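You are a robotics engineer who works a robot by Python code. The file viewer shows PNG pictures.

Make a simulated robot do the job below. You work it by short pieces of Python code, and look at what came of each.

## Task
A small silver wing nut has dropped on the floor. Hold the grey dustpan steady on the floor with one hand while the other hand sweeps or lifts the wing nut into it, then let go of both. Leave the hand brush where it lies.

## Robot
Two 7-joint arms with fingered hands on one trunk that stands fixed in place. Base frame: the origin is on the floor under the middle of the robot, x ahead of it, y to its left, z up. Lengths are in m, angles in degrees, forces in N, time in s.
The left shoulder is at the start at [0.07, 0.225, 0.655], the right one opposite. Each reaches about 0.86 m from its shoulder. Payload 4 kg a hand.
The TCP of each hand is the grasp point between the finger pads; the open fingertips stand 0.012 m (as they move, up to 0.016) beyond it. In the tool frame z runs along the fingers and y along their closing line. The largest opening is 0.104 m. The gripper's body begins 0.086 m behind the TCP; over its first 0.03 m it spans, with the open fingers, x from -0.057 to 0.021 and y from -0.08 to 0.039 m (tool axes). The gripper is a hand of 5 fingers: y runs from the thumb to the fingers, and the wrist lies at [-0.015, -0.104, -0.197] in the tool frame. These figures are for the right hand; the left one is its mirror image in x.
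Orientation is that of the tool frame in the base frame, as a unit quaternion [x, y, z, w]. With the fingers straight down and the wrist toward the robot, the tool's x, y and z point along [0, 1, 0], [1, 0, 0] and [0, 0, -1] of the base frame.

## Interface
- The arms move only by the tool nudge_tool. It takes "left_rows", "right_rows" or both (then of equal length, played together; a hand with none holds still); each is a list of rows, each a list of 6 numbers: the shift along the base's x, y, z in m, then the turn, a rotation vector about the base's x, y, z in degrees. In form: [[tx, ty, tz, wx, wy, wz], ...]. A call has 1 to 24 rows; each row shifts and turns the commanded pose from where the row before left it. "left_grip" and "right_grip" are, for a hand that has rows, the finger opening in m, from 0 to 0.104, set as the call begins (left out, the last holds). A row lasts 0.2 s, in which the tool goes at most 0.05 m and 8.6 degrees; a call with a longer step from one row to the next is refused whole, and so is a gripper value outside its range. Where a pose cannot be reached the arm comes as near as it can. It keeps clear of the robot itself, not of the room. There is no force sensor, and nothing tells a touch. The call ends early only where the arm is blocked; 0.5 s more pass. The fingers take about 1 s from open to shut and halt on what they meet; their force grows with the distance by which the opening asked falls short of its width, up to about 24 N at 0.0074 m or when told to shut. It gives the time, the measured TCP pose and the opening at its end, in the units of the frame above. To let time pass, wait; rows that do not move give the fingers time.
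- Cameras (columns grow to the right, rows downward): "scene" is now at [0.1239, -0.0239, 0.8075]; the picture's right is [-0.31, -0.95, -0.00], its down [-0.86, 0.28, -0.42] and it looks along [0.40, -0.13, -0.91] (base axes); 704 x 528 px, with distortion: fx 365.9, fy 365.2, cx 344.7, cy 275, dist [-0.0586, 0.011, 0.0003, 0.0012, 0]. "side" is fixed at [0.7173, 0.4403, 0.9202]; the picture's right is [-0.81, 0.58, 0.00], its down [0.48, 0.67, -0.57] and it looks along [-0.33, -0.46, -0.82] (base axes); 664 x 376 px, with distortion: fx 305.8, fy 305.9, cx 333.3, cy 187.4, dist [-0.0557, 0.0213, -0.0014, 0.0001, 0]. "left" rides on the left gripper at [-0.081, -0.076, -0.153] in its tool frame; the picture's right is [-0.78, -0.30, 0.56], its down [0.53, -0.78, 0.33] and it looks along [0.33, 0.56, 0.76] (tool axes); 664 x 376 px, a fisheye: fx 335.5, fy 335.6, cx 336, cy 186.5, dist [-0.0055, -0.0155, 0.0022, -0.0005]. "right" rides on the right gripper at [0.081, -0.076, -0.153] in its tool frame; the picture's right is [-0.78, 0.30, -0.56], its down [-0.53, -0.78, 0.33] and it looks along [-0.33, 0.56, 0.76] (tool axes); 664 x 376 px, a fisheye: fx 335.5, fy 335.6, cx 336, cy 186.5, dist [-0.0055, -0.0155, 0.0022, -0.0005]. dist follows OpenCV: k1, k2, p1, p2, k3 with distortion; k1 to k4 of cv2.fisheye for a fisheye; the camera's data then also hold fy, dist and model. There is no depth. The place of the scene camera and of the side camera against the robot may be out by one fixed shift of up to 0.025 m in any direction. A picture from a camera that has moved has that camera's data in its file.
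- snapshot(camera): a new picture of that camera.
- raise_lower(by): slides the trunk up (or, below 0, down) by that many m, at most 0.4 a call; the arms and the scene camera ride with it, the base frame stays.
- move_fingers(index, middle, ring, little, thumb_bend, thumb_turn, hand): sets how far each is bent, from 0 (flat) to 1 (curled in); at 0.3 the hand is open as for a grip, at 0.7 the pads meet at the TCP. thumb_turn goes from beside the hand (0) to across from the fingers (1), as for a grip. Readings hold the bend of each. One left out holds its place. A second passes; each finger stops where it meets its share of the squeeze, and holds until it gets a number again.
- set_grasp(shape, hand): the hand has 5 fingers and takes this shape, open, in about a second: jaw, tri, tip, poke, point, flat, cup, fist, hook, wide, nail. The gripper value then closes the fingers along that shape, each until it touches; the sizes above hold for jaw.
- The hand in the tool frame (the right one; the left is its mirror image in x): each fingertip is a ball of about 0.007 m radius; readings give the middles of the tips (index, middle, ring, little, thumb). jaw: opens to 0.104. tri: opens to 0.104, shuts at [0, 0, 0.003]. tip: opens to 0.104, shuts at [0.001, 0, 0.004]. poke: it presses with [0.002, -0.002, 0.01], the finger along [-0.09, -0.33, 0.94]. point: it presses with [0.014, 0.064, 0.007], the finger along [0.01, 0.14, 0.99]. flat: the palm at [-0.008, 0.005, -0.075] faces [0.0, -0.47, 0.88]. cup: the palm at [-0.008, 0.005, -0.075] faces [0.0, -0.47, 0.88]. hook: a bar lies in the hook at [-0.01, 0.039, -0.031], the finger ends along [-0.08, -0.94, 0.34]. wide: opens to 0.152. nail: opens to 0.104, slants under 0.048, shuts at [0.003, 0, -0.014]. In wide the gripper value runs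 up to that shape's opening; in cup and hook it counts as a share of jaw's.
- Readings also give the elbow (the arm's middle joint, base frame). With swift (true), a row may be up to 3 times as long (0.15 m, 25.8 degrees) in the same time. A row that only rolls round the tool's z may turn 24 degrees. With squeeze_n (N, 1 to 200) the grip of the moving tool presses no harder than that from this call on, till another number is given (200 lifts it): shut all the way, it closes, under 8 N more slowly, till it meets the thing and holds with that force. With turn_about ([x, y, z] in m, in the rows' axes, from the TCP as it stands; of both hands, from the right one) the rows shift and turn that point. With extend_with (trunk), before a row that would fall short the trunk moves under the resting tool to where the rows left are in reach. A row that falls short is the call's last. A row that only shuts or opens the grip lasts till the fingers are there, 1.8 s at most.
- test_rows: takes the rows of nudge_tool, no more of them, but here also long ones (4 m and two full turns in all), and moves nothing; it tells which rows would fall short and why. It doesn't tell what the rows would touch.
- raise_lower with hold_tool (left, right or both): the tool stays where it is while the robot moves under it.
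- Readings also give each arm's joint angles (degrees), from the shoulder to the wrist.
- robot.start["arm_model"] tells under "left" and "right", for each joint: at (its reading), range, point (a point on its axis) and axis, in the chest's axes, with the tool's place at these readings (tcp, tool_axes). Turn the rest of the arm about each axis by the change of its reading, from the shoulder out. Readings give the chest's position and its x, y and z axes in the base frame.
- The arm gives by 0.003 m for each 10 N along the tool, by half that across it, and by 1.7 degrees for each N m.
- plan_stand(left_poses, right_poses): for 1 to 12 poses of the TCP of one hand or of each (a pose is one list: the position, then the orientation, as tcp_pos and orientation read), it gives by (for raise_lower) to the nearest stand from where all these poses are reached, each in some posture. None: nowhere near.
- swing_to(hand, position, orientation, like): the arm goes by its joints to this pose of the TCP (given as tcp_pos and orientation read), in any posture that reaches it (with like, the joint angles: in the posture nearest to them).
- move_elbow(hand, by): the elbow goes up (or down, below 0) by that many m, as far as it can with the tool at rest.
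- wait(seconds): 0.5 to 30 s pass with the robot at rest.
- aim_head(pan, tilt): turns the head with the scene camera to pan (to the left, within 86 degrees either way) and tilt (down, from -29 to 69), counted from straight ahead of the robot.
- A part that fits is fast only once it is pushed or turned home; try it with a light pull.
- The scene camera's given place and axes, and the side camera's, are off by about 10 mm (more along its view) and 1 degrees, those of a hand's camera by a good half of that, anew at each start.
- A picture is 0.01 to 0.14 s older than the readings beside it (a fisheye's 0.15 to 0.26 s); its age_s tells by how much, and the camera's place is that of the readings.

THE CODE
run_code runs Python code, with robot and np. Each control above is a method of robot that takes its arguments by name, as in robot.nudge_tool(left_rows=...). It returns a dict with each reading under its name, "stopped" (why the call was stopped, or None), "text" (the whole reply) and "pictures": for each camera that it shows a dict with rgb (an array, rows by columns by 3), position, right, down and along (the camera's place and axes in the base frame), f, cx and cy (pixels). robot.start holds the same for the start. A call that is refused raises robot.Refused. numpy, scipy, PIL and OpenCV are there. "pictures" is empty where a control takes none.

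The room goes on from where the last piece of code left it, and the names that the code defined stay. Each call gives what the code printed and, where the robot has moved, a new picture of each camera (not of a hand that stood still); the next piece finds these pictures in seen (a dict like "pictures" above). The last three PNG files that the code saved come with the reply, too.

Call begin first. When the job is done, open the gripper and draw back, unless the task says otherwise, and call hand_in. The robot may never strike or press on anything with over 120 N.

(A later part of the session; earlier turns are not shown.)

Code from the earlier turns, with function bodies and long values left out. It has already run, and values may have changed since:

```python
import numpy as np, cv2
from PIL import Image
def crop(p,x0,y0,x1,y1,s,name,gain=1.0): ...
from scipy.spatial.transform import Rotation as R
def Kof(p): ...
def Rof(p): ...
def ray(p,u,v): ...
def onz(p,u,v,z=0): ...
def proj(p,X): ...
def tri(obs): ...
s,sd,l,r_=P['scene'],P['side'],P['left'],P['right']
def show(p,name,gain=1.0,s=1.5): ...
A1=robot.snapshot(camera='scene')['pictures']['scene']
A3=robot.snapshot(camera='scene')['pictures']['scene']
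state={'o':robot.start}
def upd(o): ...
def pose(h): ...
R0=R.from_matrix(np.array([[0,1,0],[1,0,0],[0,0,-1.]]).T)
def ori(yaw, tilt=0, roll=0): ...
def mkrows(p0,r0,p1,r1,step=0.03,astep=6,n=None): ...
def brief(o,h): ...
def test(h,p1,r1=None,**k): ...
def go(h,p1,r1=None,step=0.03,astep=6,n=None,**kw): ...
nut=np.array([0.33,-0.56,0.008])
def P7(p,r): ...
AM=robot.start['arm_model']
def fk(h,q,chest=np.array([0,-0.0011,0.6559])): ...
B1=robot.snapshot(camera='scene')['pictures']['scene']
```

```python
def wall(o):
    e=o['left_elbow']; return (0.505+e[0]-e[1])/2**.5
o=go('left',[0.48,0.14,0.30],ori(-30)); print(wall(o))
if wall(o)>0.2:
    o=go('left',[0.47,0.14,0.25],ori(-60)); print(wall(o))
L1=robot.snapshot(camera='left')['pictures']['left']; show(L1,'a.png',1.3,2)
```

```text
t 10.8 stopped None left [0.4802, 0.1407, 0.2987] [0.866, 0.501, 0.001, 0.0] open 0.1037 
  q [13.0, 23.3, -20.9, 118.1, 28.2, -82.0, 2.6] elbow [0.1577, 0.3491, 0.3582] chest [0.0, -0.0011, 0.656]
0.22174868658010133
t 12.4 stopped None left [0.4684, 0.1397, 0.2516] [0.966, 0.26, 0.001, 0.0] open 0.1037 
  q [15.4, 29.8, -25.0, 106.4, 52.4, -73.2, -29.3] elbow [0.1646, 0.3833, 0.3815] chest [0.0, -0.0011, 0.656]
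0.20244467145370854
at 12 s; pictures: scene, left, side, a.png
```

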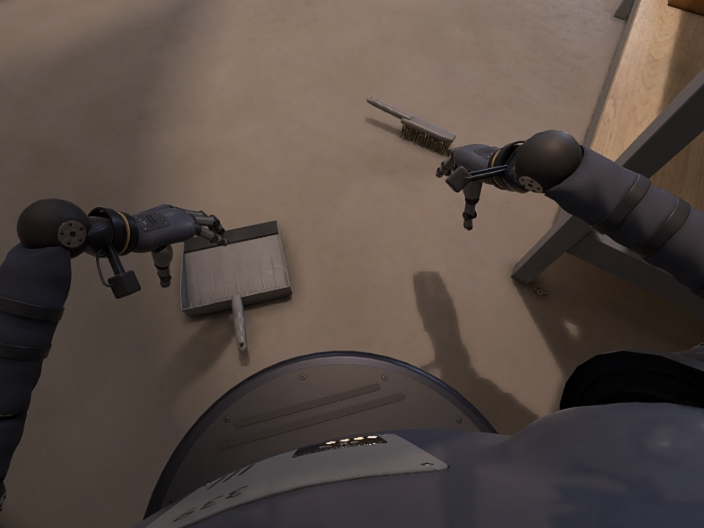

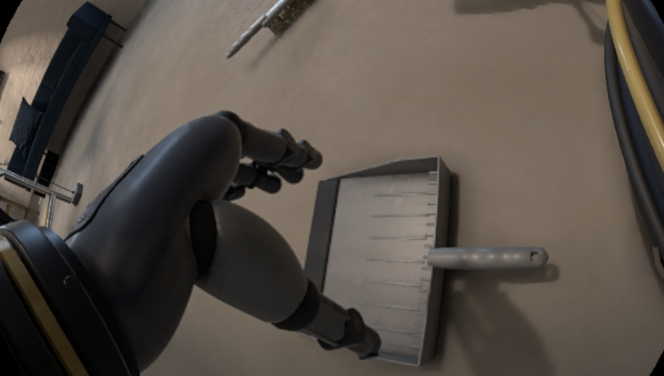

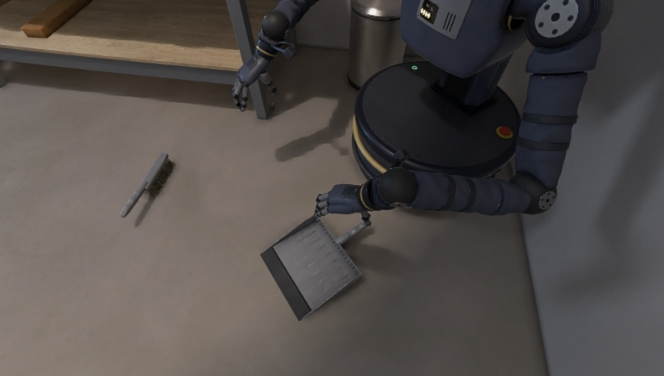

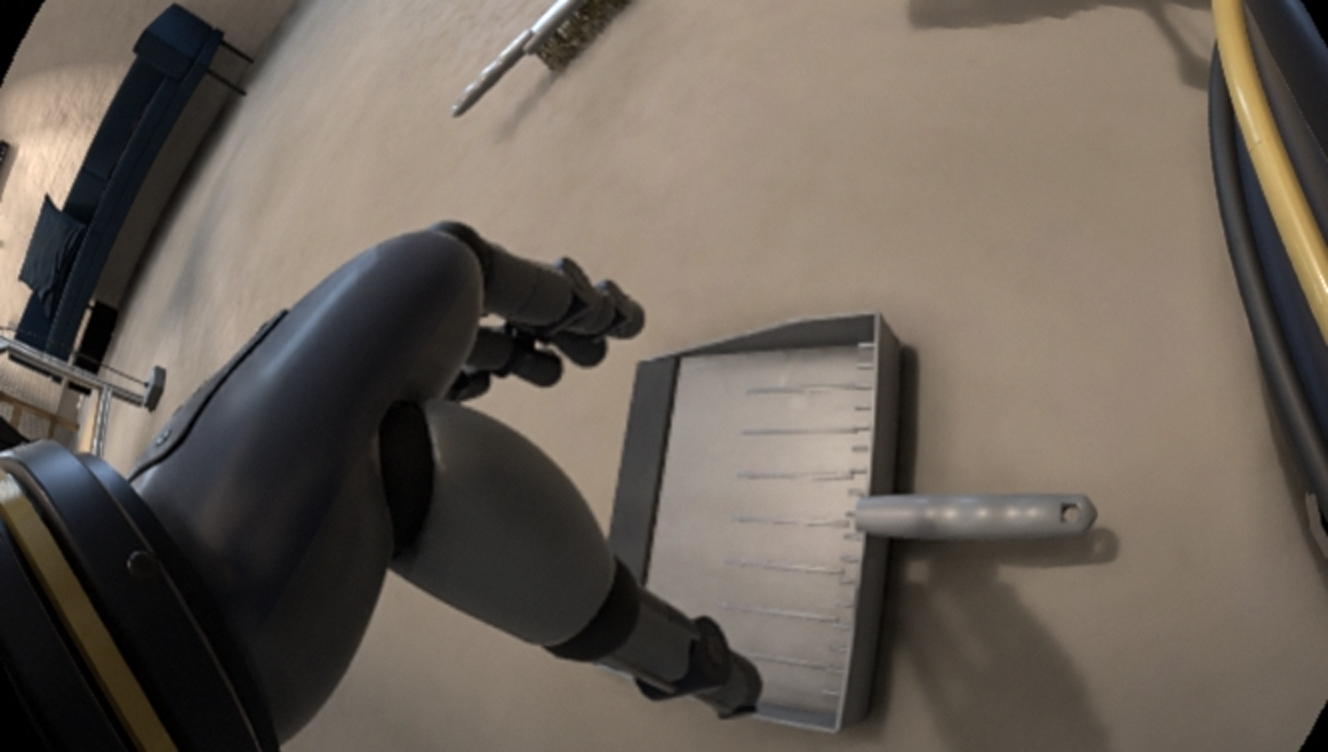

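```python
o=go('left',[0.44,0.135,0.26],ori(-90)); print(wall(o))
L2=robot.snapshot(camera='left')['pictures']['left']; show(L2,'a.png',1.3,2)
o=upd(robot.raise_lower(by=-0.1)); print(o['text'])
L3=robot.snapshot(camera='left')['pictures']['left']; show(L3,'b.png',1.3,2)
```

```text
t 14.0 stopped None left [0.444, 0.1346, 0.2598] [1.0, 0.0, 0.0, -0.002] open 0.1037 
  q [22.6, 32.5, -30.5, 101.7, 70.2, -82.6, -55.3] elbow [0.197, 0.3916, 0.3983] chest [0.0, -0.001, 0.656]
0.2194859448803043
time_s: 15.8
left_tcp_pos: [0.4444, 0.1345, 0.1607]
left_orientation: [1.0, -0.003, 0.001, -0.002]
left_opening: 0.1037
left_shape: jaw
left_bend: [0.3, 0.3, 0.3, 0.3, 0.3, 0.97]
left_fingertips: [[-0.0058, 0.0582, 0.0038], [0.0109, 0.0589, 0.0037], [0.0287, 0.0602, 0.0], [0.0433, 0.0571, -0.019], [-0.0002, -0.0588, 0.0017]]
left_joint angles: [22.7, 32.2, -30.2, 101.6, 70.2, -83.3, -55.7]
left_elbow: [0.1957, 0.3905, 0.2983]
right_tcp_pos: [0.4645, -0.328, 0.1861]
right_orientation: [0.707, 0.707, 0.001, 0.001]
right_opening: 0.1034
right_shape: jaw
right_bend: [0.3, 0.3, 0.3, 0.3, 0.3, 0.97]
right_fingertips: [[0.0064, 0.0581, 0.0031], [-0.0104, 0.0591, 0.0033], [-0.0278, 0.0589, -0.0002], [-0.0427, 0.0564, -0.0194], [-0.0008, -0.0592, 0.0019]]
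right_joint angles: [3.1, 61.0, -20.9, 119.4, 33.2, -61.2, 41.4]
right_elbow: [0.0979, -0.5095, 0.3876]
trunk travel left (down, up): [-0.05, 0.89]
chest position: [0.0006, 0.0003, 0.5545]
chest axes: [[1.0, 0.0, -0.0002], [0.0, 1.0, 0.0001], [0.0002, -0.0001, 1.0]]
head pan, tilt: [-15.0, 65.0]
at 16 s; pictures: scene, right, left, side, a.png, b.png
```

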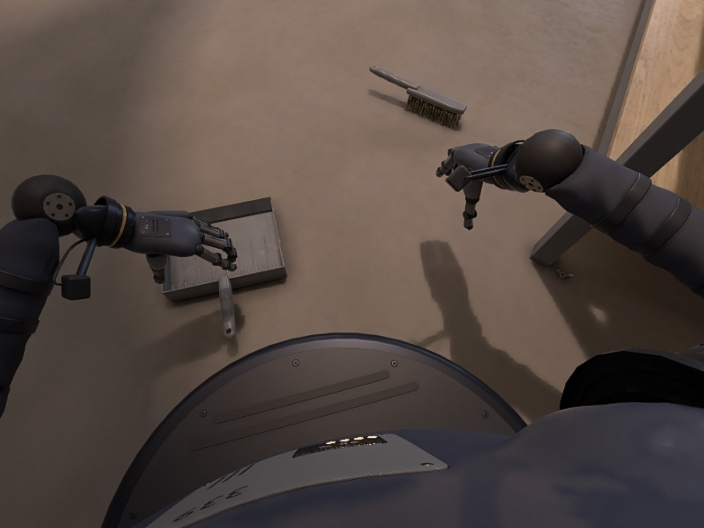

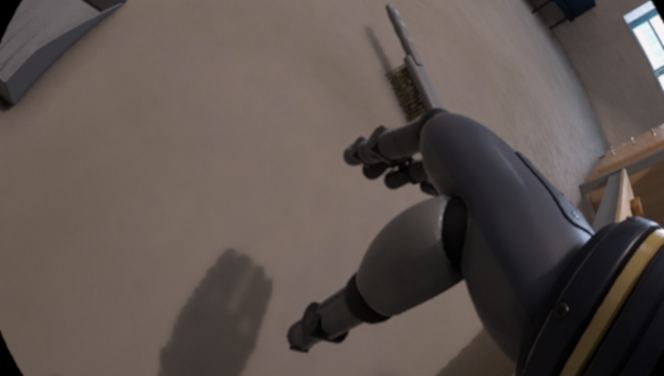

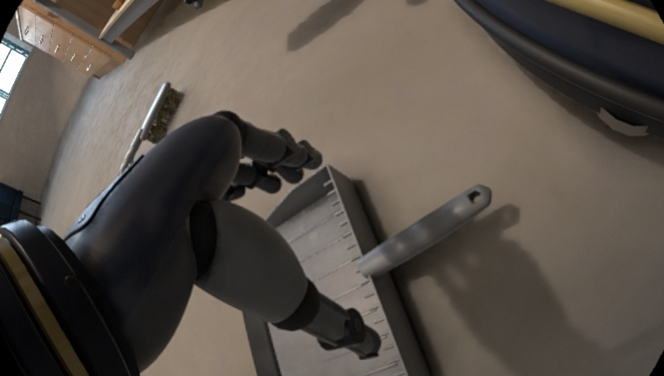

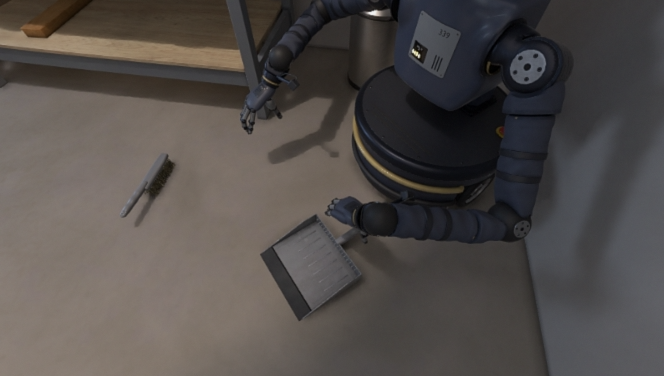

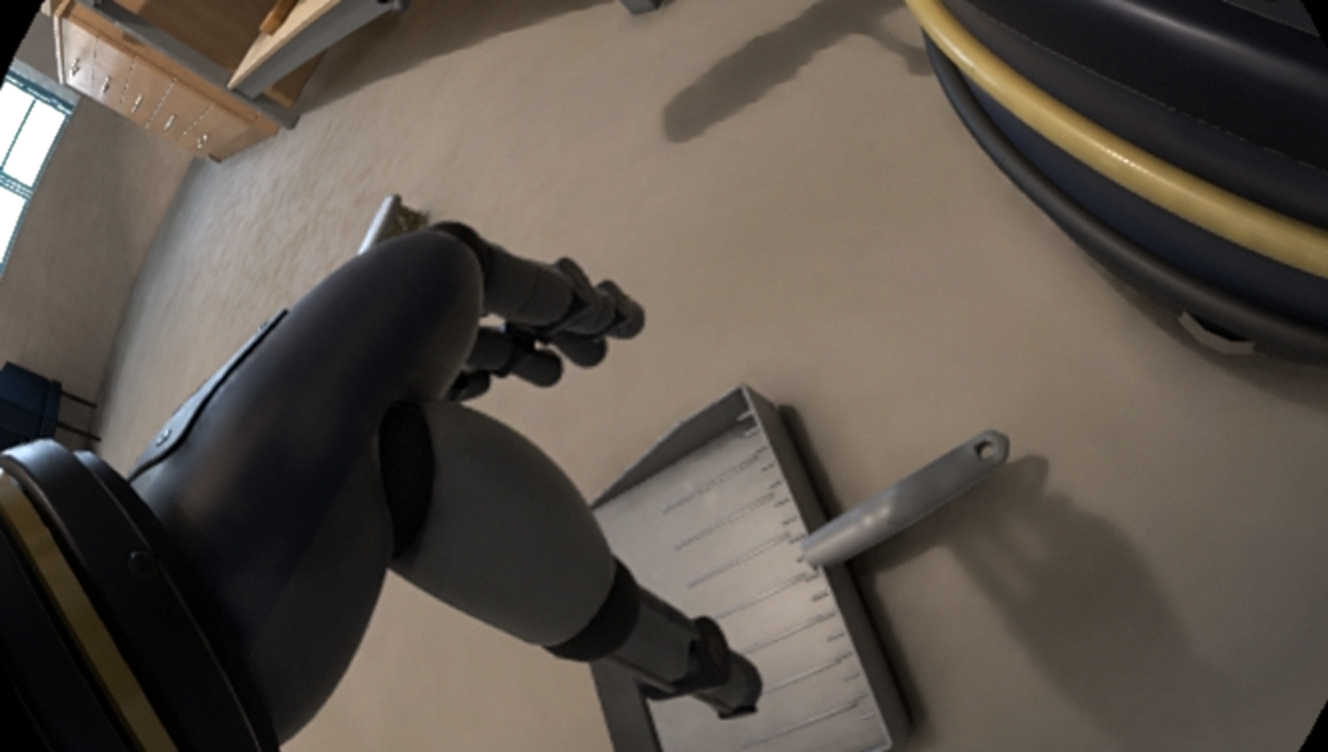

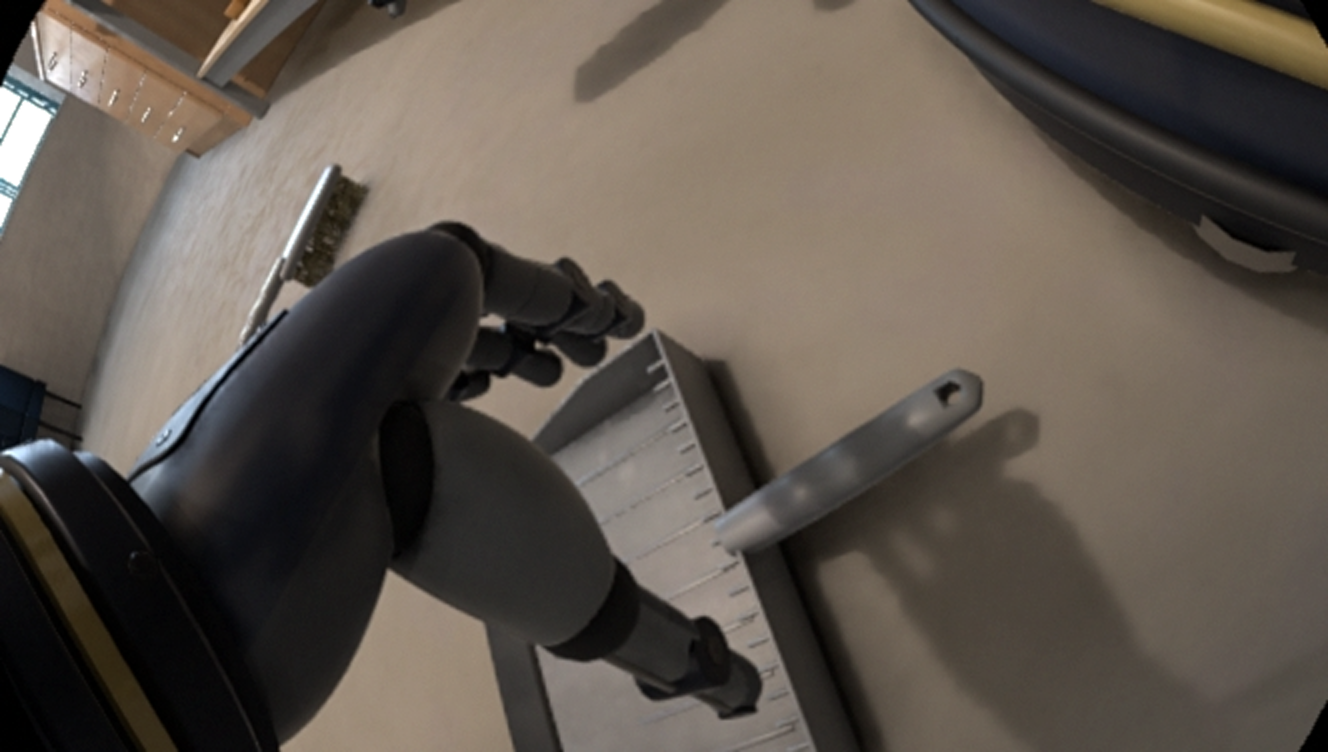

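```python
print('hole',tri([(l,479,363),(L1,1070/2,513/2),(L2,987/2,452/2),(L3,949/2,393/2)]))
print('root',tri([(l,448,283),(L1,857/2,514/2),(L2,804/2,552/2),(L3,720/2,533/2)]))
print('backR',tri([(l,528,241),(L1,877/2,314/2),(L2,744/2,385/2),(L3,656/2,329/2)]))
print('backL',tri([(l,376,320),(L1,838/2,731/2)]))
print('lipR',tri([(l,462,137),(L1,638/2,363/2)]))
def tips(h,o=None):
    o=o or state['o']; return np.array(o[h+'_tcp_pos'])+R.from_quat(o[h+'_orientation']).apply(np.array(o[h+'_fingertips']))
def overlay(p,pts,name,box=None,s=4,gain=1.5,rad=0.007):
    h,w=p['rgb'].shape[:2]; x0,y0,x1,y1=box or (0,0,w,h)
    im=np.clip(p['rgb'][y0:y1,x0:x1].astype(float)*gain,0,255).astype(np.uint8)
    im=cv2.resize(im,None,fx=s,fy=s,interpolation=cv2.INTER_CUBIC)
    for X in pts:
        uv=(proj(p,X)-[x0,y0]+0.5)*s-0.5; rr=rad/np.linalg.norm(X-p['position'])*p['f']*s
        c=tuple(int(round(v)) for v in uv)
        cv2.circle(im,c,int(rr),(0,255,0),1); cv2.circle(im,c,1,(255,0,0),-1)
    Image.fromarray(im).save(name)
overlay(L3,tips('left'),'a.png',(200,100,420,376),4,2)
overlay(seen['right'],tips('right'),'b.png',(250,100,470,376),4,2)
```

```text
hole (array([0.3664, 0.1175, 0.0713]), [0.0038, 0.0019, 0.0018, 0.0019])
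root (array([0.48  , 0.1141, 0.0627]), [0.0033, 0.0004, 0.0018, 0.0025])
backR (array([ 0.4744, -0.002 ,  0.0597]), [0.0033, 0.0013, 0.0015, 0.0026])
backL (array([0.4818, 0.2334, 0.0534]), [0.0021, 0.0021])
lipR (array([ 0.6786, -0.0031,  0.0236]), [0.0006, 0.0006])
at 16 s; pictures: a.png, b.png
```

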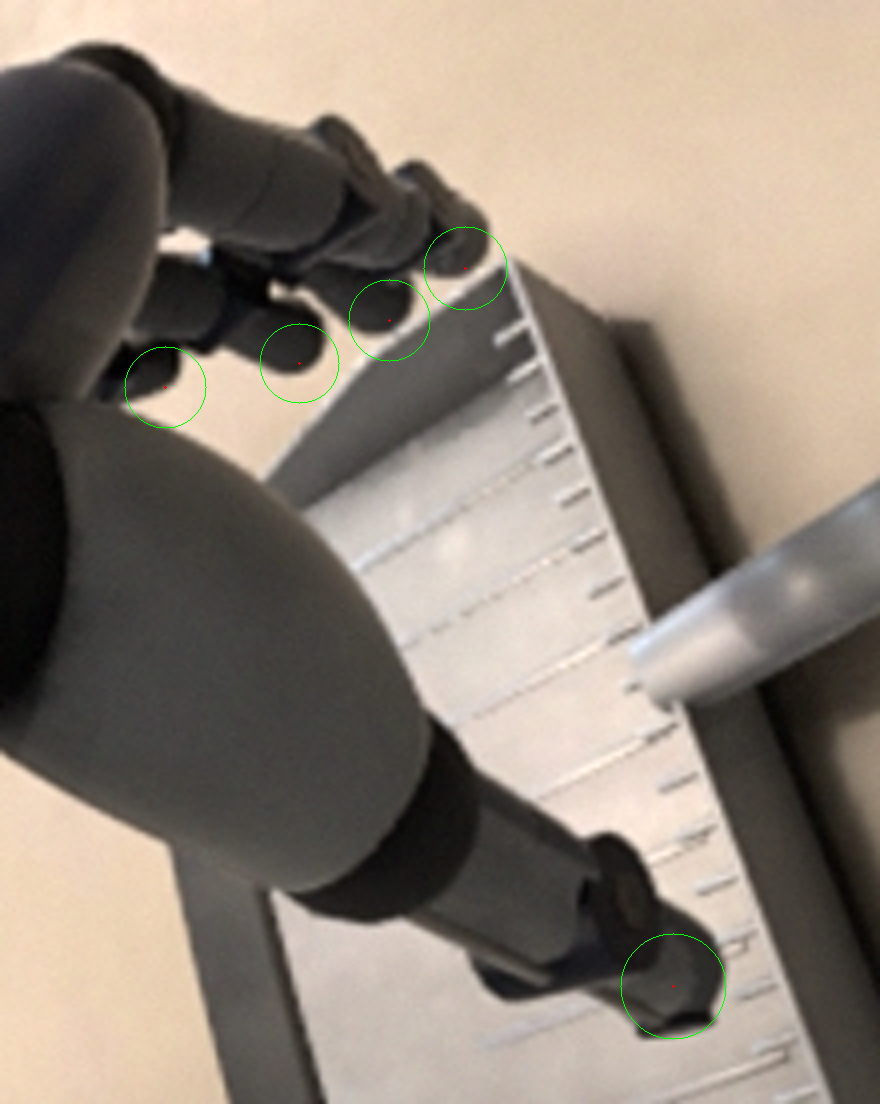

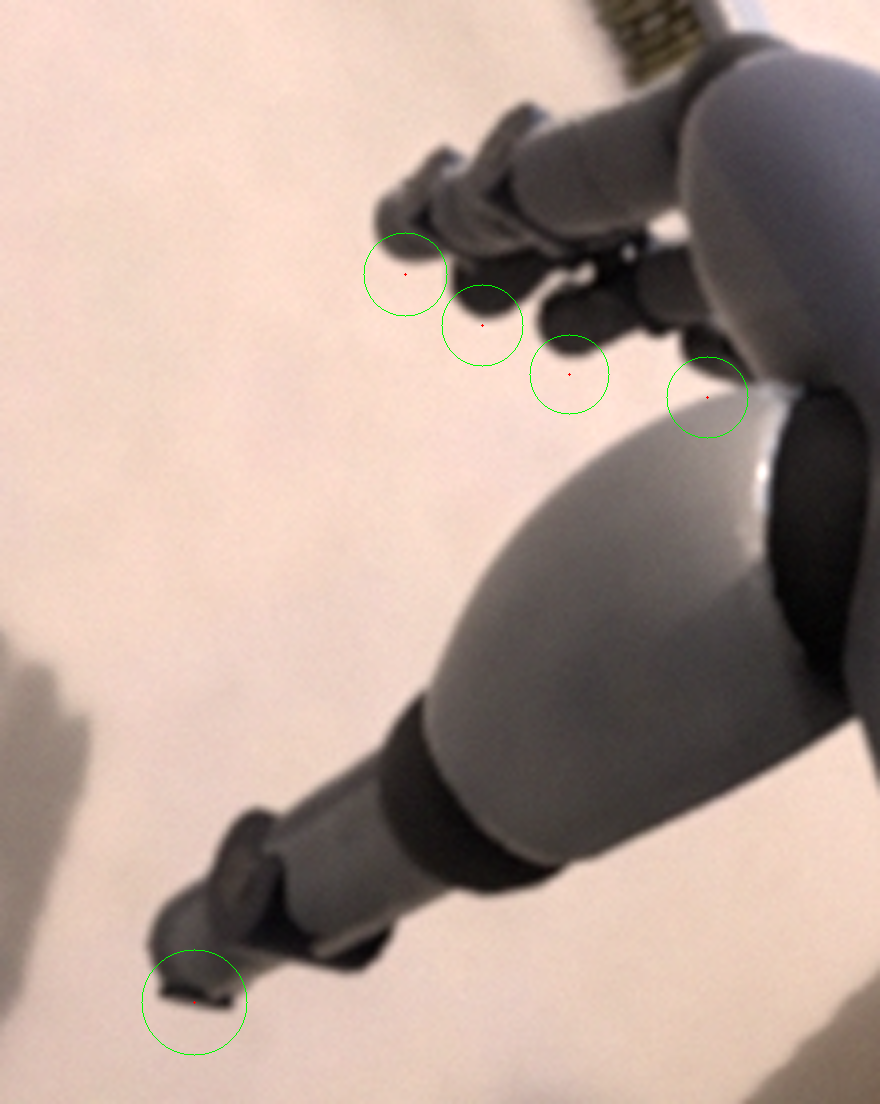

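```python
nb=np.array([-1,1,0])/2**.5; ub=np.array([-1,-1,0])/2**.5; legc=np.array([0.36,-0.545,0])
def clr(o):
    p,Rm,pts=fk('right',o['right_joint angles'],np.array(o['chest position']))
    print('   bench dist elbow,wrist',((pts[[3,5,6]]-legc)@nb).round(3),'z',pts[[3,5,6],2].round(3),'bin dist',round(np.hypot(pts[3,0]+0.2,pts[3,1]+0.49)-0.14,3))
RV=[]
def snapR(name=None,gain=1.8):
    p=robot.snapshot(camera='right')['pictures']['right']; p['o']=state['o']; RV.append(p)
    if name: show(p,name,gain,2)
    return p
snapR()
o=go('right',[0.42,-0.36,0.17],ori(-25)); clr(o); snapR('a.png')
test('right',[0.33,-0.41,0.13],ori(-50))
```

```text
t 17.2 stopped None right [0.4195, -0.3612, 0.1697] [0.844, 0.537, 0.0, -0.001] open 0.1034 
  q [-9.7, 58.0, -13.3, 125.4, 17.6, -73.8, 65.9] elbow [0.0617, -0.5044, 0.3733] chest [0.0005, 0.0004, 0.5545]
   bench dist elbow,wrist [0.243 0.18  0.149] z [0.375 0.366 0.322] bin dist 0.12
every row is in reach
right fingertips at the last pose, as now bent (base frame): [[0.372, -0.45, 0.126], [0.36, -0.462, 0.125], [0.347, -0.473, 0.129], [0.334, -0.481, 0.148], [0.292, -0.365, 0.127]]
at 17 s; pictures: scene, right, side, a.png
```

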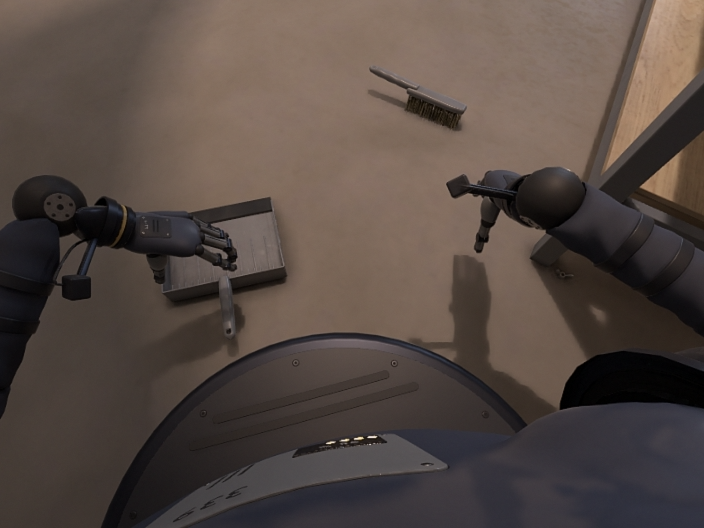

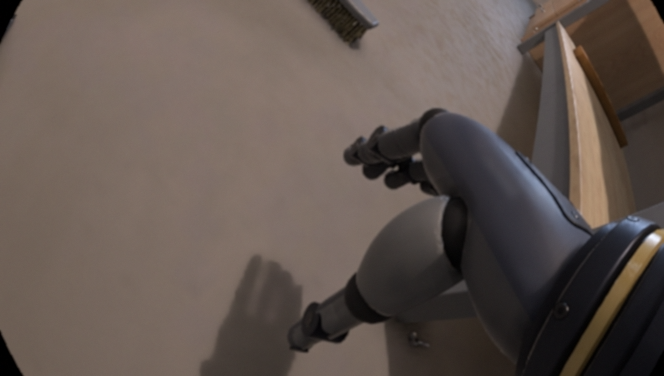

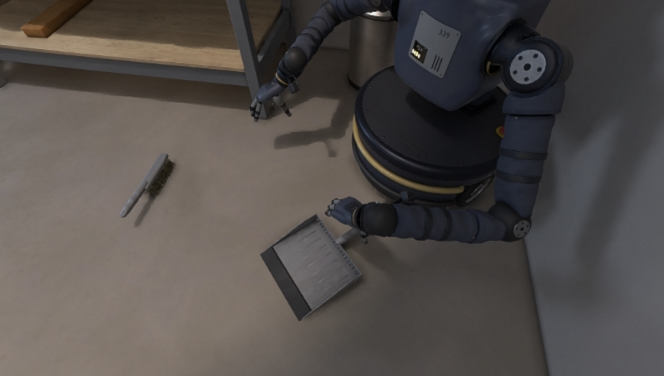

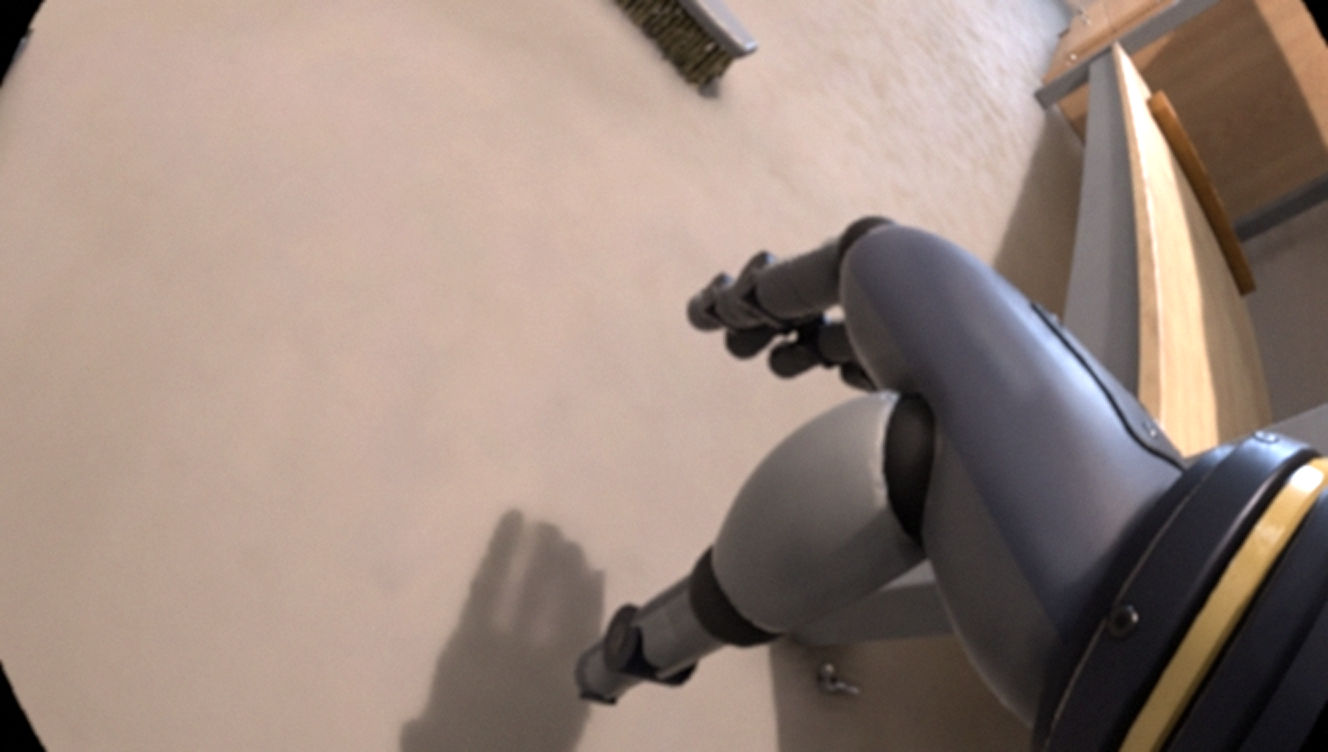

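```python
o=upd(robot.set_grasp(shape='nail',hand='right'))
o=upd(robot.nudge_tool(right_rows=[[0]*6]*3,right_grip=0.034)); print(o['right_fingertips'],o['right_opening'])
o=go('right',[0.37,-0.40,0.10],ori(-45)); clr(o); snapR('a.png')
o=go('right',[0.32,-0.44,0.06],ori(-55)); clr(o); snapR('b.png')
```

```text
[[0.0023, 0.0242, -0.0137], [-0.0081, -0.004, -0.0469], [-0.0243, -0.0069, -0.056], [-0.0363, -0.0077, -0.0626], [0.0021, -0.025, -0.0151]] 0.0347
t 21.4 stopped None right [0.3675, -0.4013, 0.0997] [0.923, 0.384, -0.001, -0.001] open 0.0347 
  q [-21.2, 51.0, -10.8, 120.1, 3.7, -74.8, 82.1] elbow [0.0133, -0.4798, 0.3538] chest [0.0008, 0.0007, 0.5561]
   bench dist elbow,wrist [0.293 0.2   0.167] z [0.353 0.297 0.253] bin dist 0.073
t 22.5 stopped None right [0.3189, -0.4394, 0.0596] [0.954, 0.298, 0.002, 0.0] open 0.0347 
  q [-31.0, 47.7, -5.6, 115.8, -1.7, -70.8, 90.6] elbow [-0.0285, -0.468, 0.3556] chest [0.0007, 0.0006, 0.5561]
   bench dist elbow,wrist [0.329 0.209 0.176] z [0.354 0.256 0.213] bin dist 0.034
at 22 s; pictures: scene, right, side, a.png, b.png
```

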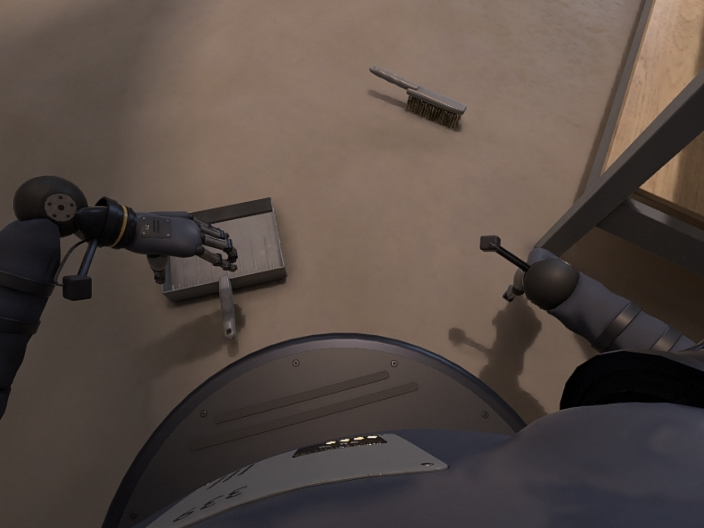

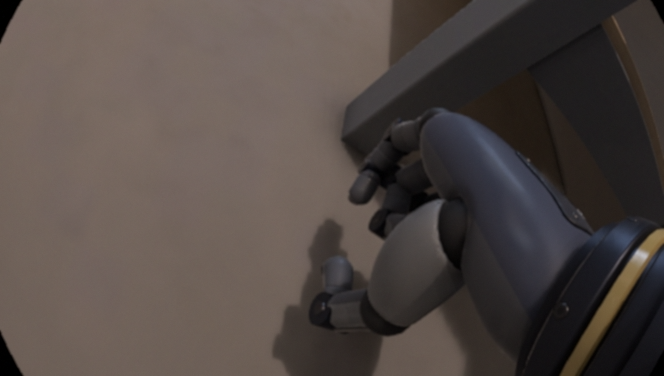

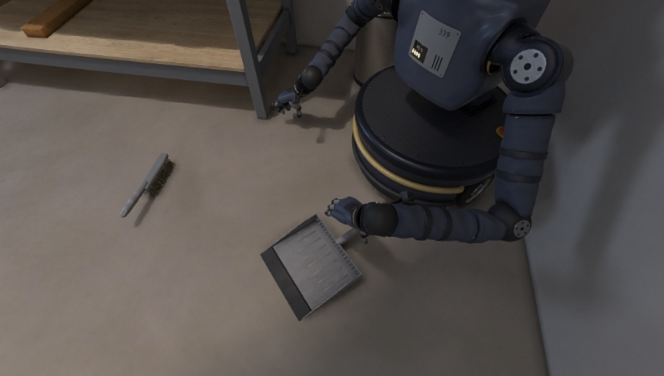

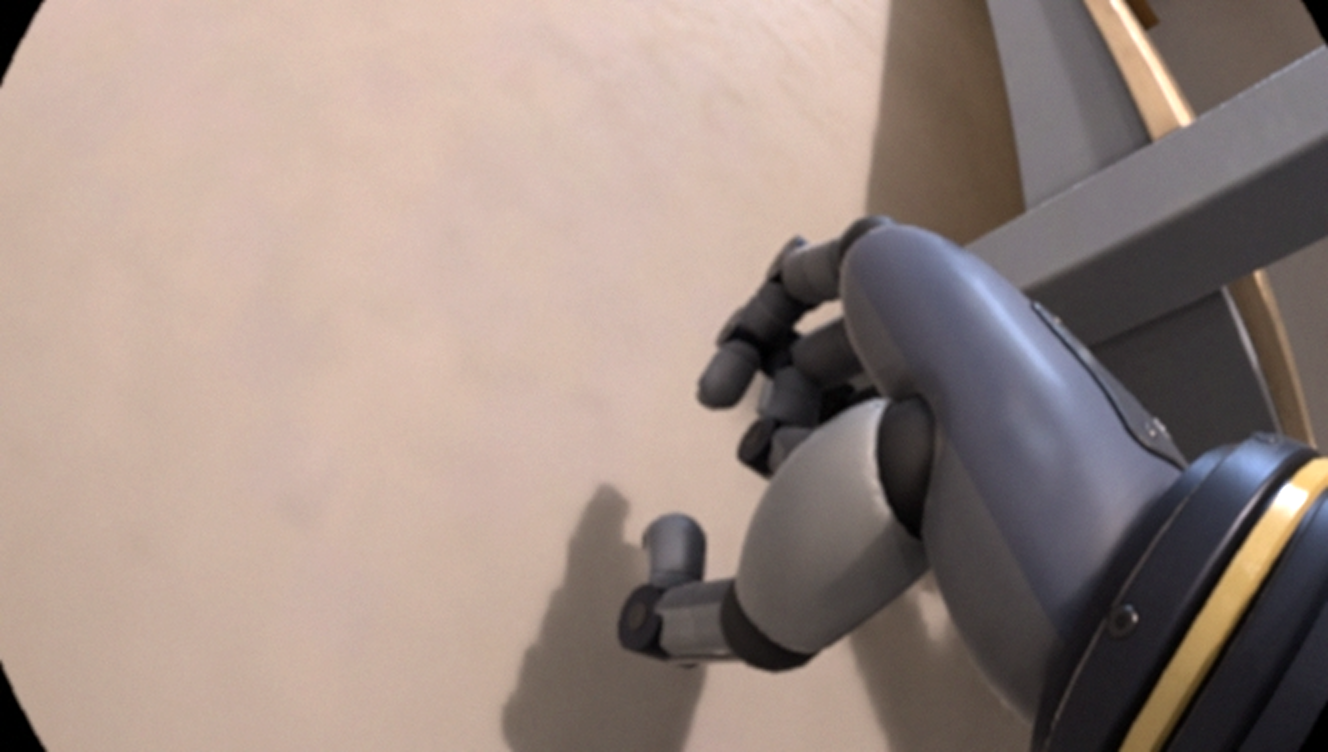

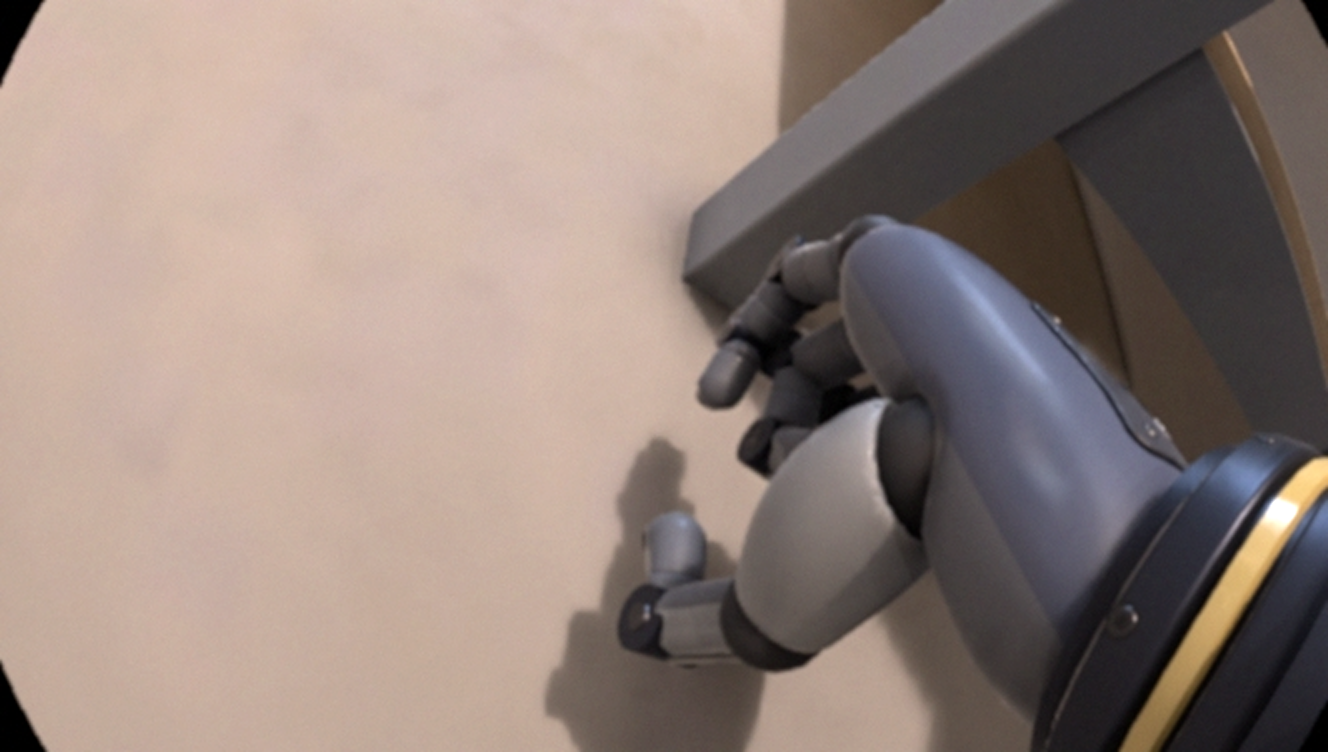

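```python
def cropim(p,x0,y0,x1,y1,s,gain=1.0):
    im=np.clip(p['rgb'][y0:y1,x0:x1].astype(float)*gain,0,255).astype(np.uint8)
    return cv2.resize(im,None,fx=s,fy=s,interpolation=cv2.INTER_CUBIC)
Image.fromarray(np.hstack([cropim(sd,320,0,440,110,6,2),cropim(seen['side'],320,0,440,110,6,2)])).save('a.png')
crop(A1,560,260,704,520,4,'b.png',1.8)
crop(A3,540,140,704,320,5,'c.png',1.8)
```

```text
at 22 s; pictures: a.png, b.png, c.png
```

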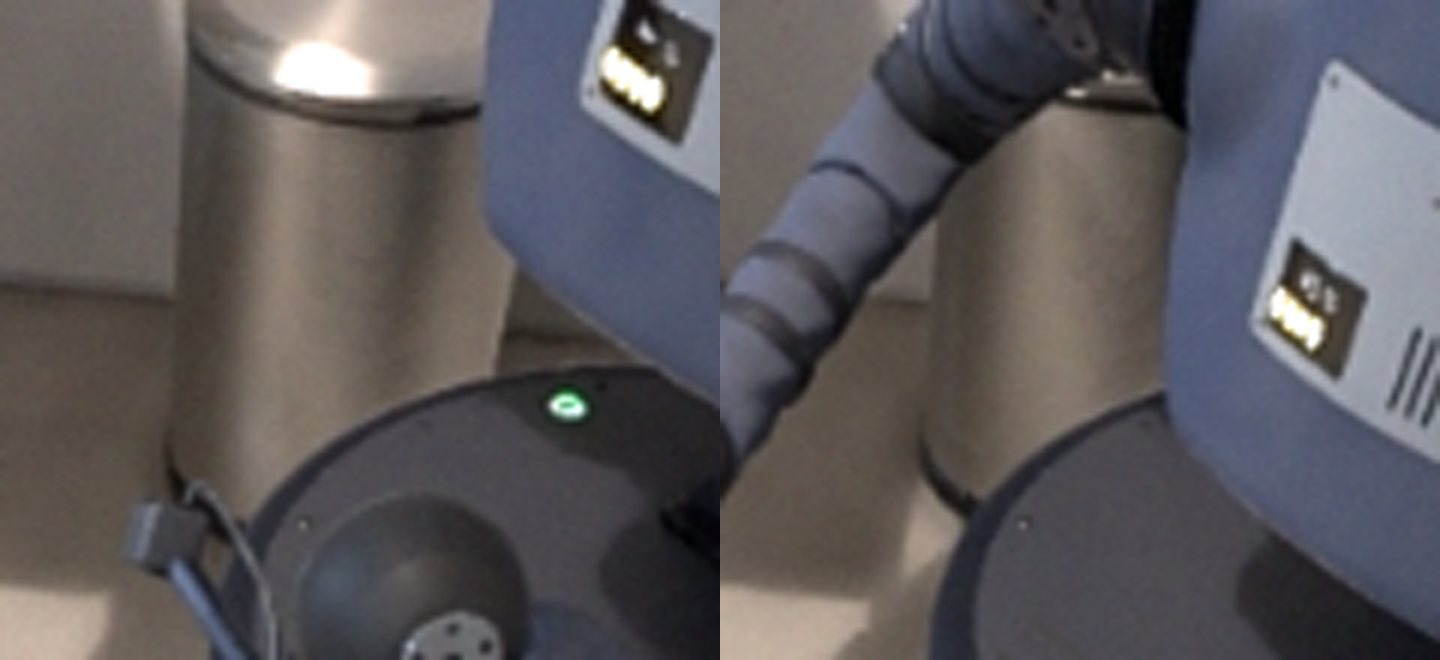

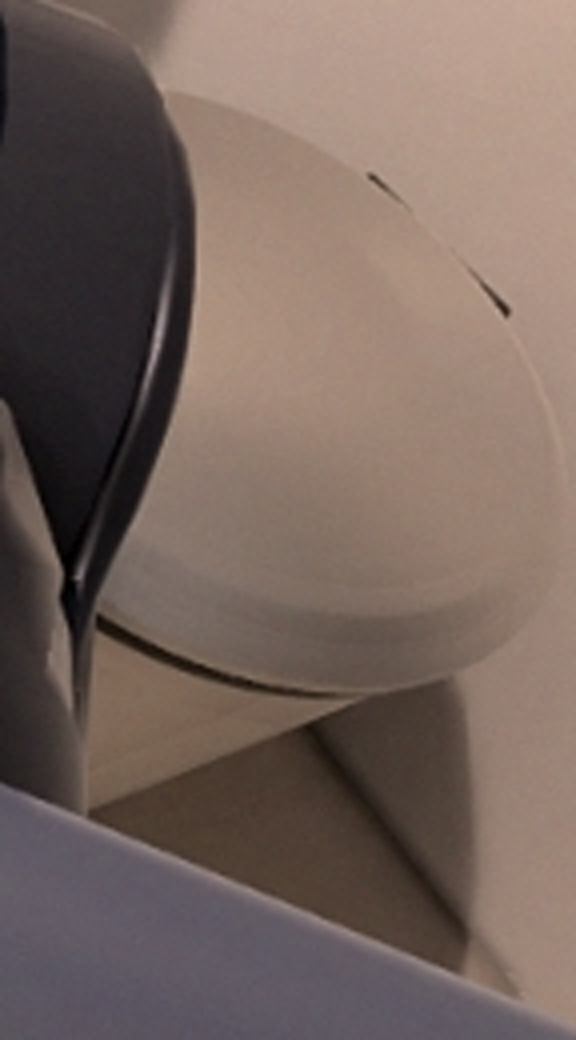

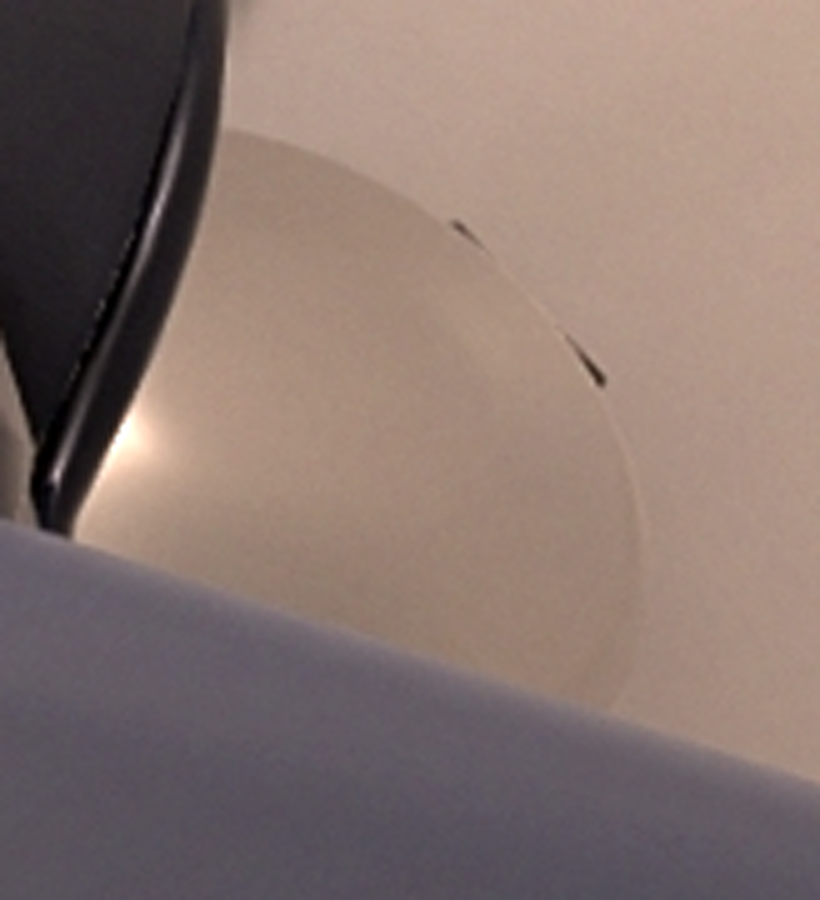

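```python
side_push=seen['side']
o=go('right',[0.41,-0.37,0.12],ori(-30),step=0.012,astep=3); clr(o)
robot.wait(seconds=1)
sd2=robot.snapshot(camera='side')['pictures']['side']
Image.fromarray(np.hstack([cropim(sd,330,0,420,110,6,2),cropim(side_push,330,0,420,110,6,2),cropim(sd2,330,0,420,110,6,2)])).save('a.png')
```

```text
t 25.1 stopped None right [0.4132, -0.3685, 0.119] [0.866, 0.499, -0.001, 0.002] open 0.0347 
  q [-11.1, 53.2, -17.2, 119.5, 9.2, -71.2, 70.6] elbow [0.0492, -0.4888, 0.3523] chest [-0.0003, 0.0003, 0.5541]
   bench dist elbow,wrist [0.262 0.186 0.154] z [0.352 0.315 0.271] bin dist 0.109
at 26 s; pictures: scene, right, side, a.png
```

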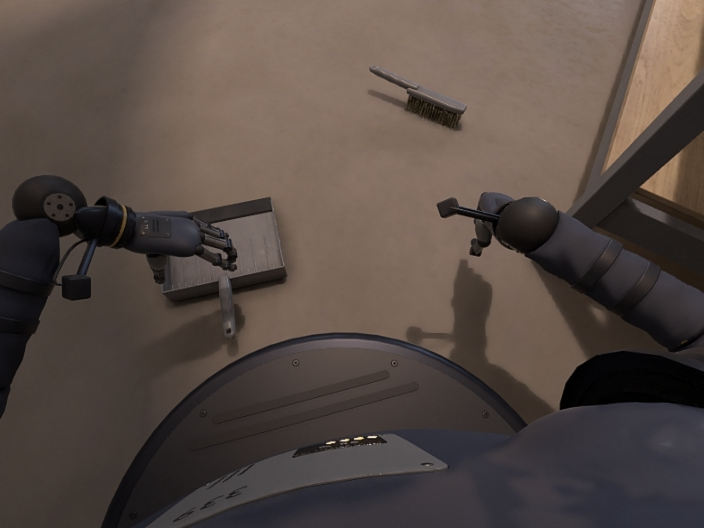

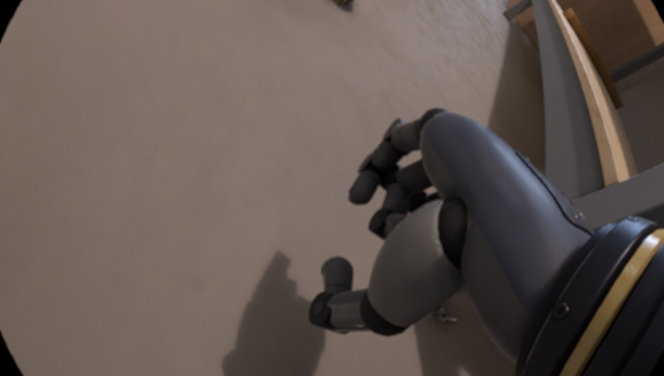

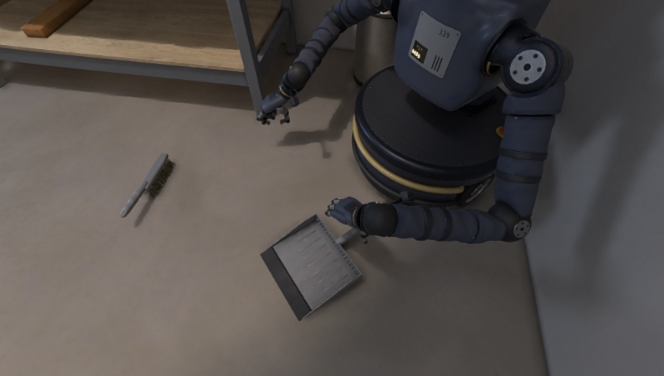

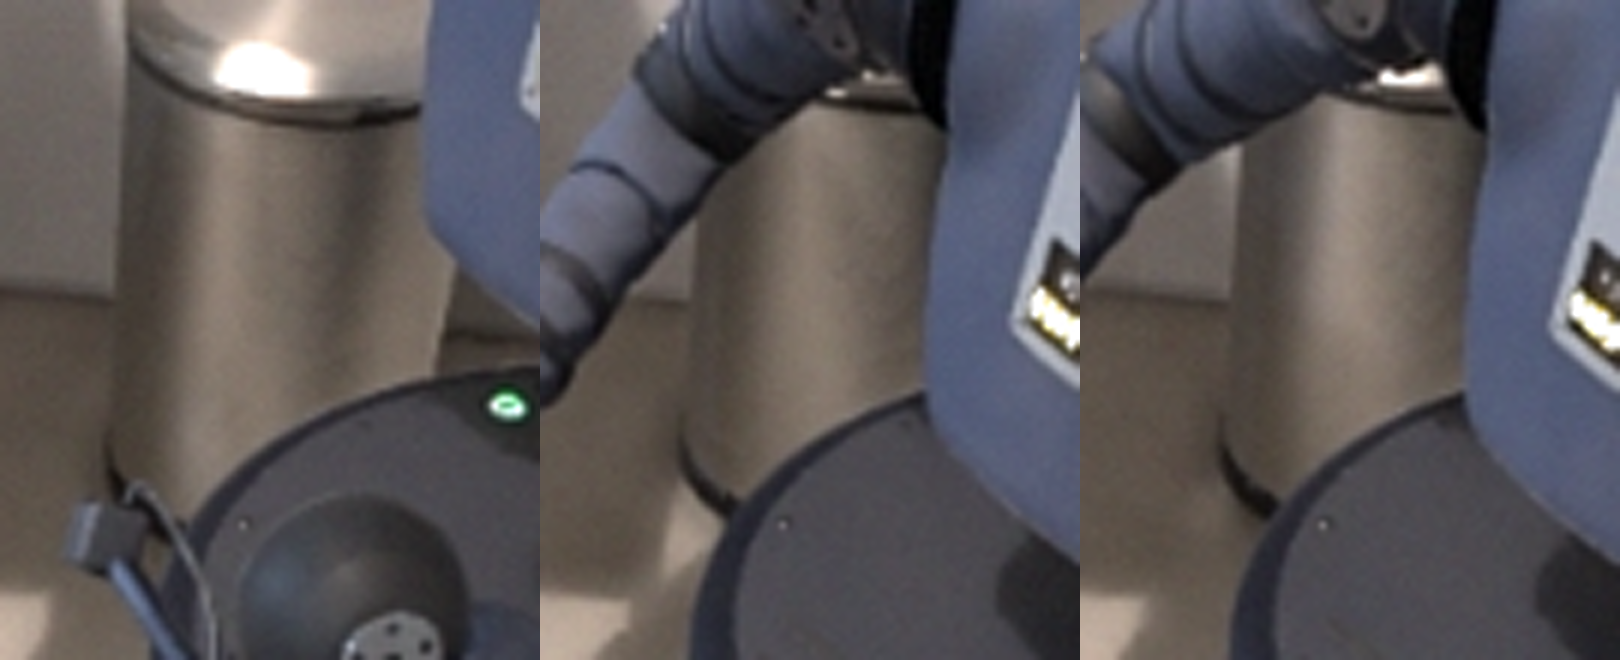

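```python
from scipy.optimize import least_squares
def px(x,y,x0,y0,s): return (x0+(x+0.5)/s-0.5,y0+(y+0.5)/s-0.5)
def linedist(p,uv,c):
    o,d=ray(p,*uv); d2=d[:2]/np.linalg.norm(d[:2]); v=c-o[:2]; return abs(v[0]*d2[1]-v[1]*d2[0])
sil0=[px(x,y,330,0,6) for x,y in [(125,100),(113,280),(106,440),(452,270),(437,360)]]
rim0=[px(x,y,330,0,6) for x,y in [(135,55),(200,100),(300,122),(400,115)]]
base0=[px(x,y,330,0,6) for x,y in [(110,470)]]
lidA=[px(x,y,560,260,4) for x,y in [(175,92),(300,130),(420,220),(530,370),(567,500),(530,630),(440,678),(300,688),(130,632)]]
def res(x):
    c=x[:2];r=x[2];h=x[3]
    e=[linedist(sd,uv,c)-r for uv in sil0]
    e+=[np.linalg.norm(onz(sd,*uv,h)[:2]-c)-r for uv in rim0]
    e+=[np.linalg.norm(onz(sd,*uv,0.0)[:2]-c)-r for uv in base0]
    e+=[0.3*(np.linalg.norm(onz(A1,*uv,h+0.015)[:2]-c)-r-0.003) for uv in lidA]
    return e
f=least_squares(res,[-0.2,-0.5,0.13,0.35]); print(f.x,f.fun)
r0,h0=f.x[2:]
sil1=[px(x-1080,y,330,0,6) for x,y in [(1241,160),(1231,290),(1220,430)]]
rim1=[px(x-1080,y,330,0,6) for x,y in [(1350,95),(1400,106),(1445,110)]]
base1=[px(x-1080,y,330,0,6) for x,y in [(1226,470),(1265,515)]]
def res1(c):
    e=[linedist(sd,uv,c)-r0 for uv in sil1]
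    e+=[np.linalg.norm(onz(sd,*uv,h0)[:2]-c)-r0 for uv in rim1]
    e+=[np.linalg.norm(onz(sd,*uv,0.0)[:2]-c)-r0 for uv in base1]
    return e
f1=least_squares(res1,f.x[:2]); print(f1.x,f1.fun,'shift',f1.x-f.x[:2],np.linalg.norm(f1.x-f.x[:2]))
```

```text
[-0.1513 -0.4582  0.1176  0.3708] [-0.0025  0.0005  0.0007  0.0016  0.0035 -0.0016 -0.0016 -0.0007 -0.0017  0.0087 -0.0052 -0.0045 -0.0057 -0.0057 -0.004  -0.0013 -0.0003  0.0014
  0.0027]
[-0.1911 -0.4538] [ 0.0046  0.0062  0.0083  0.0037  0.0034  0.0027  0.0057 -0.0282] shift [-0.0398  0.0044] 0.040041911480476394
at 26 s; pictures: none, as the robot has not moved
```

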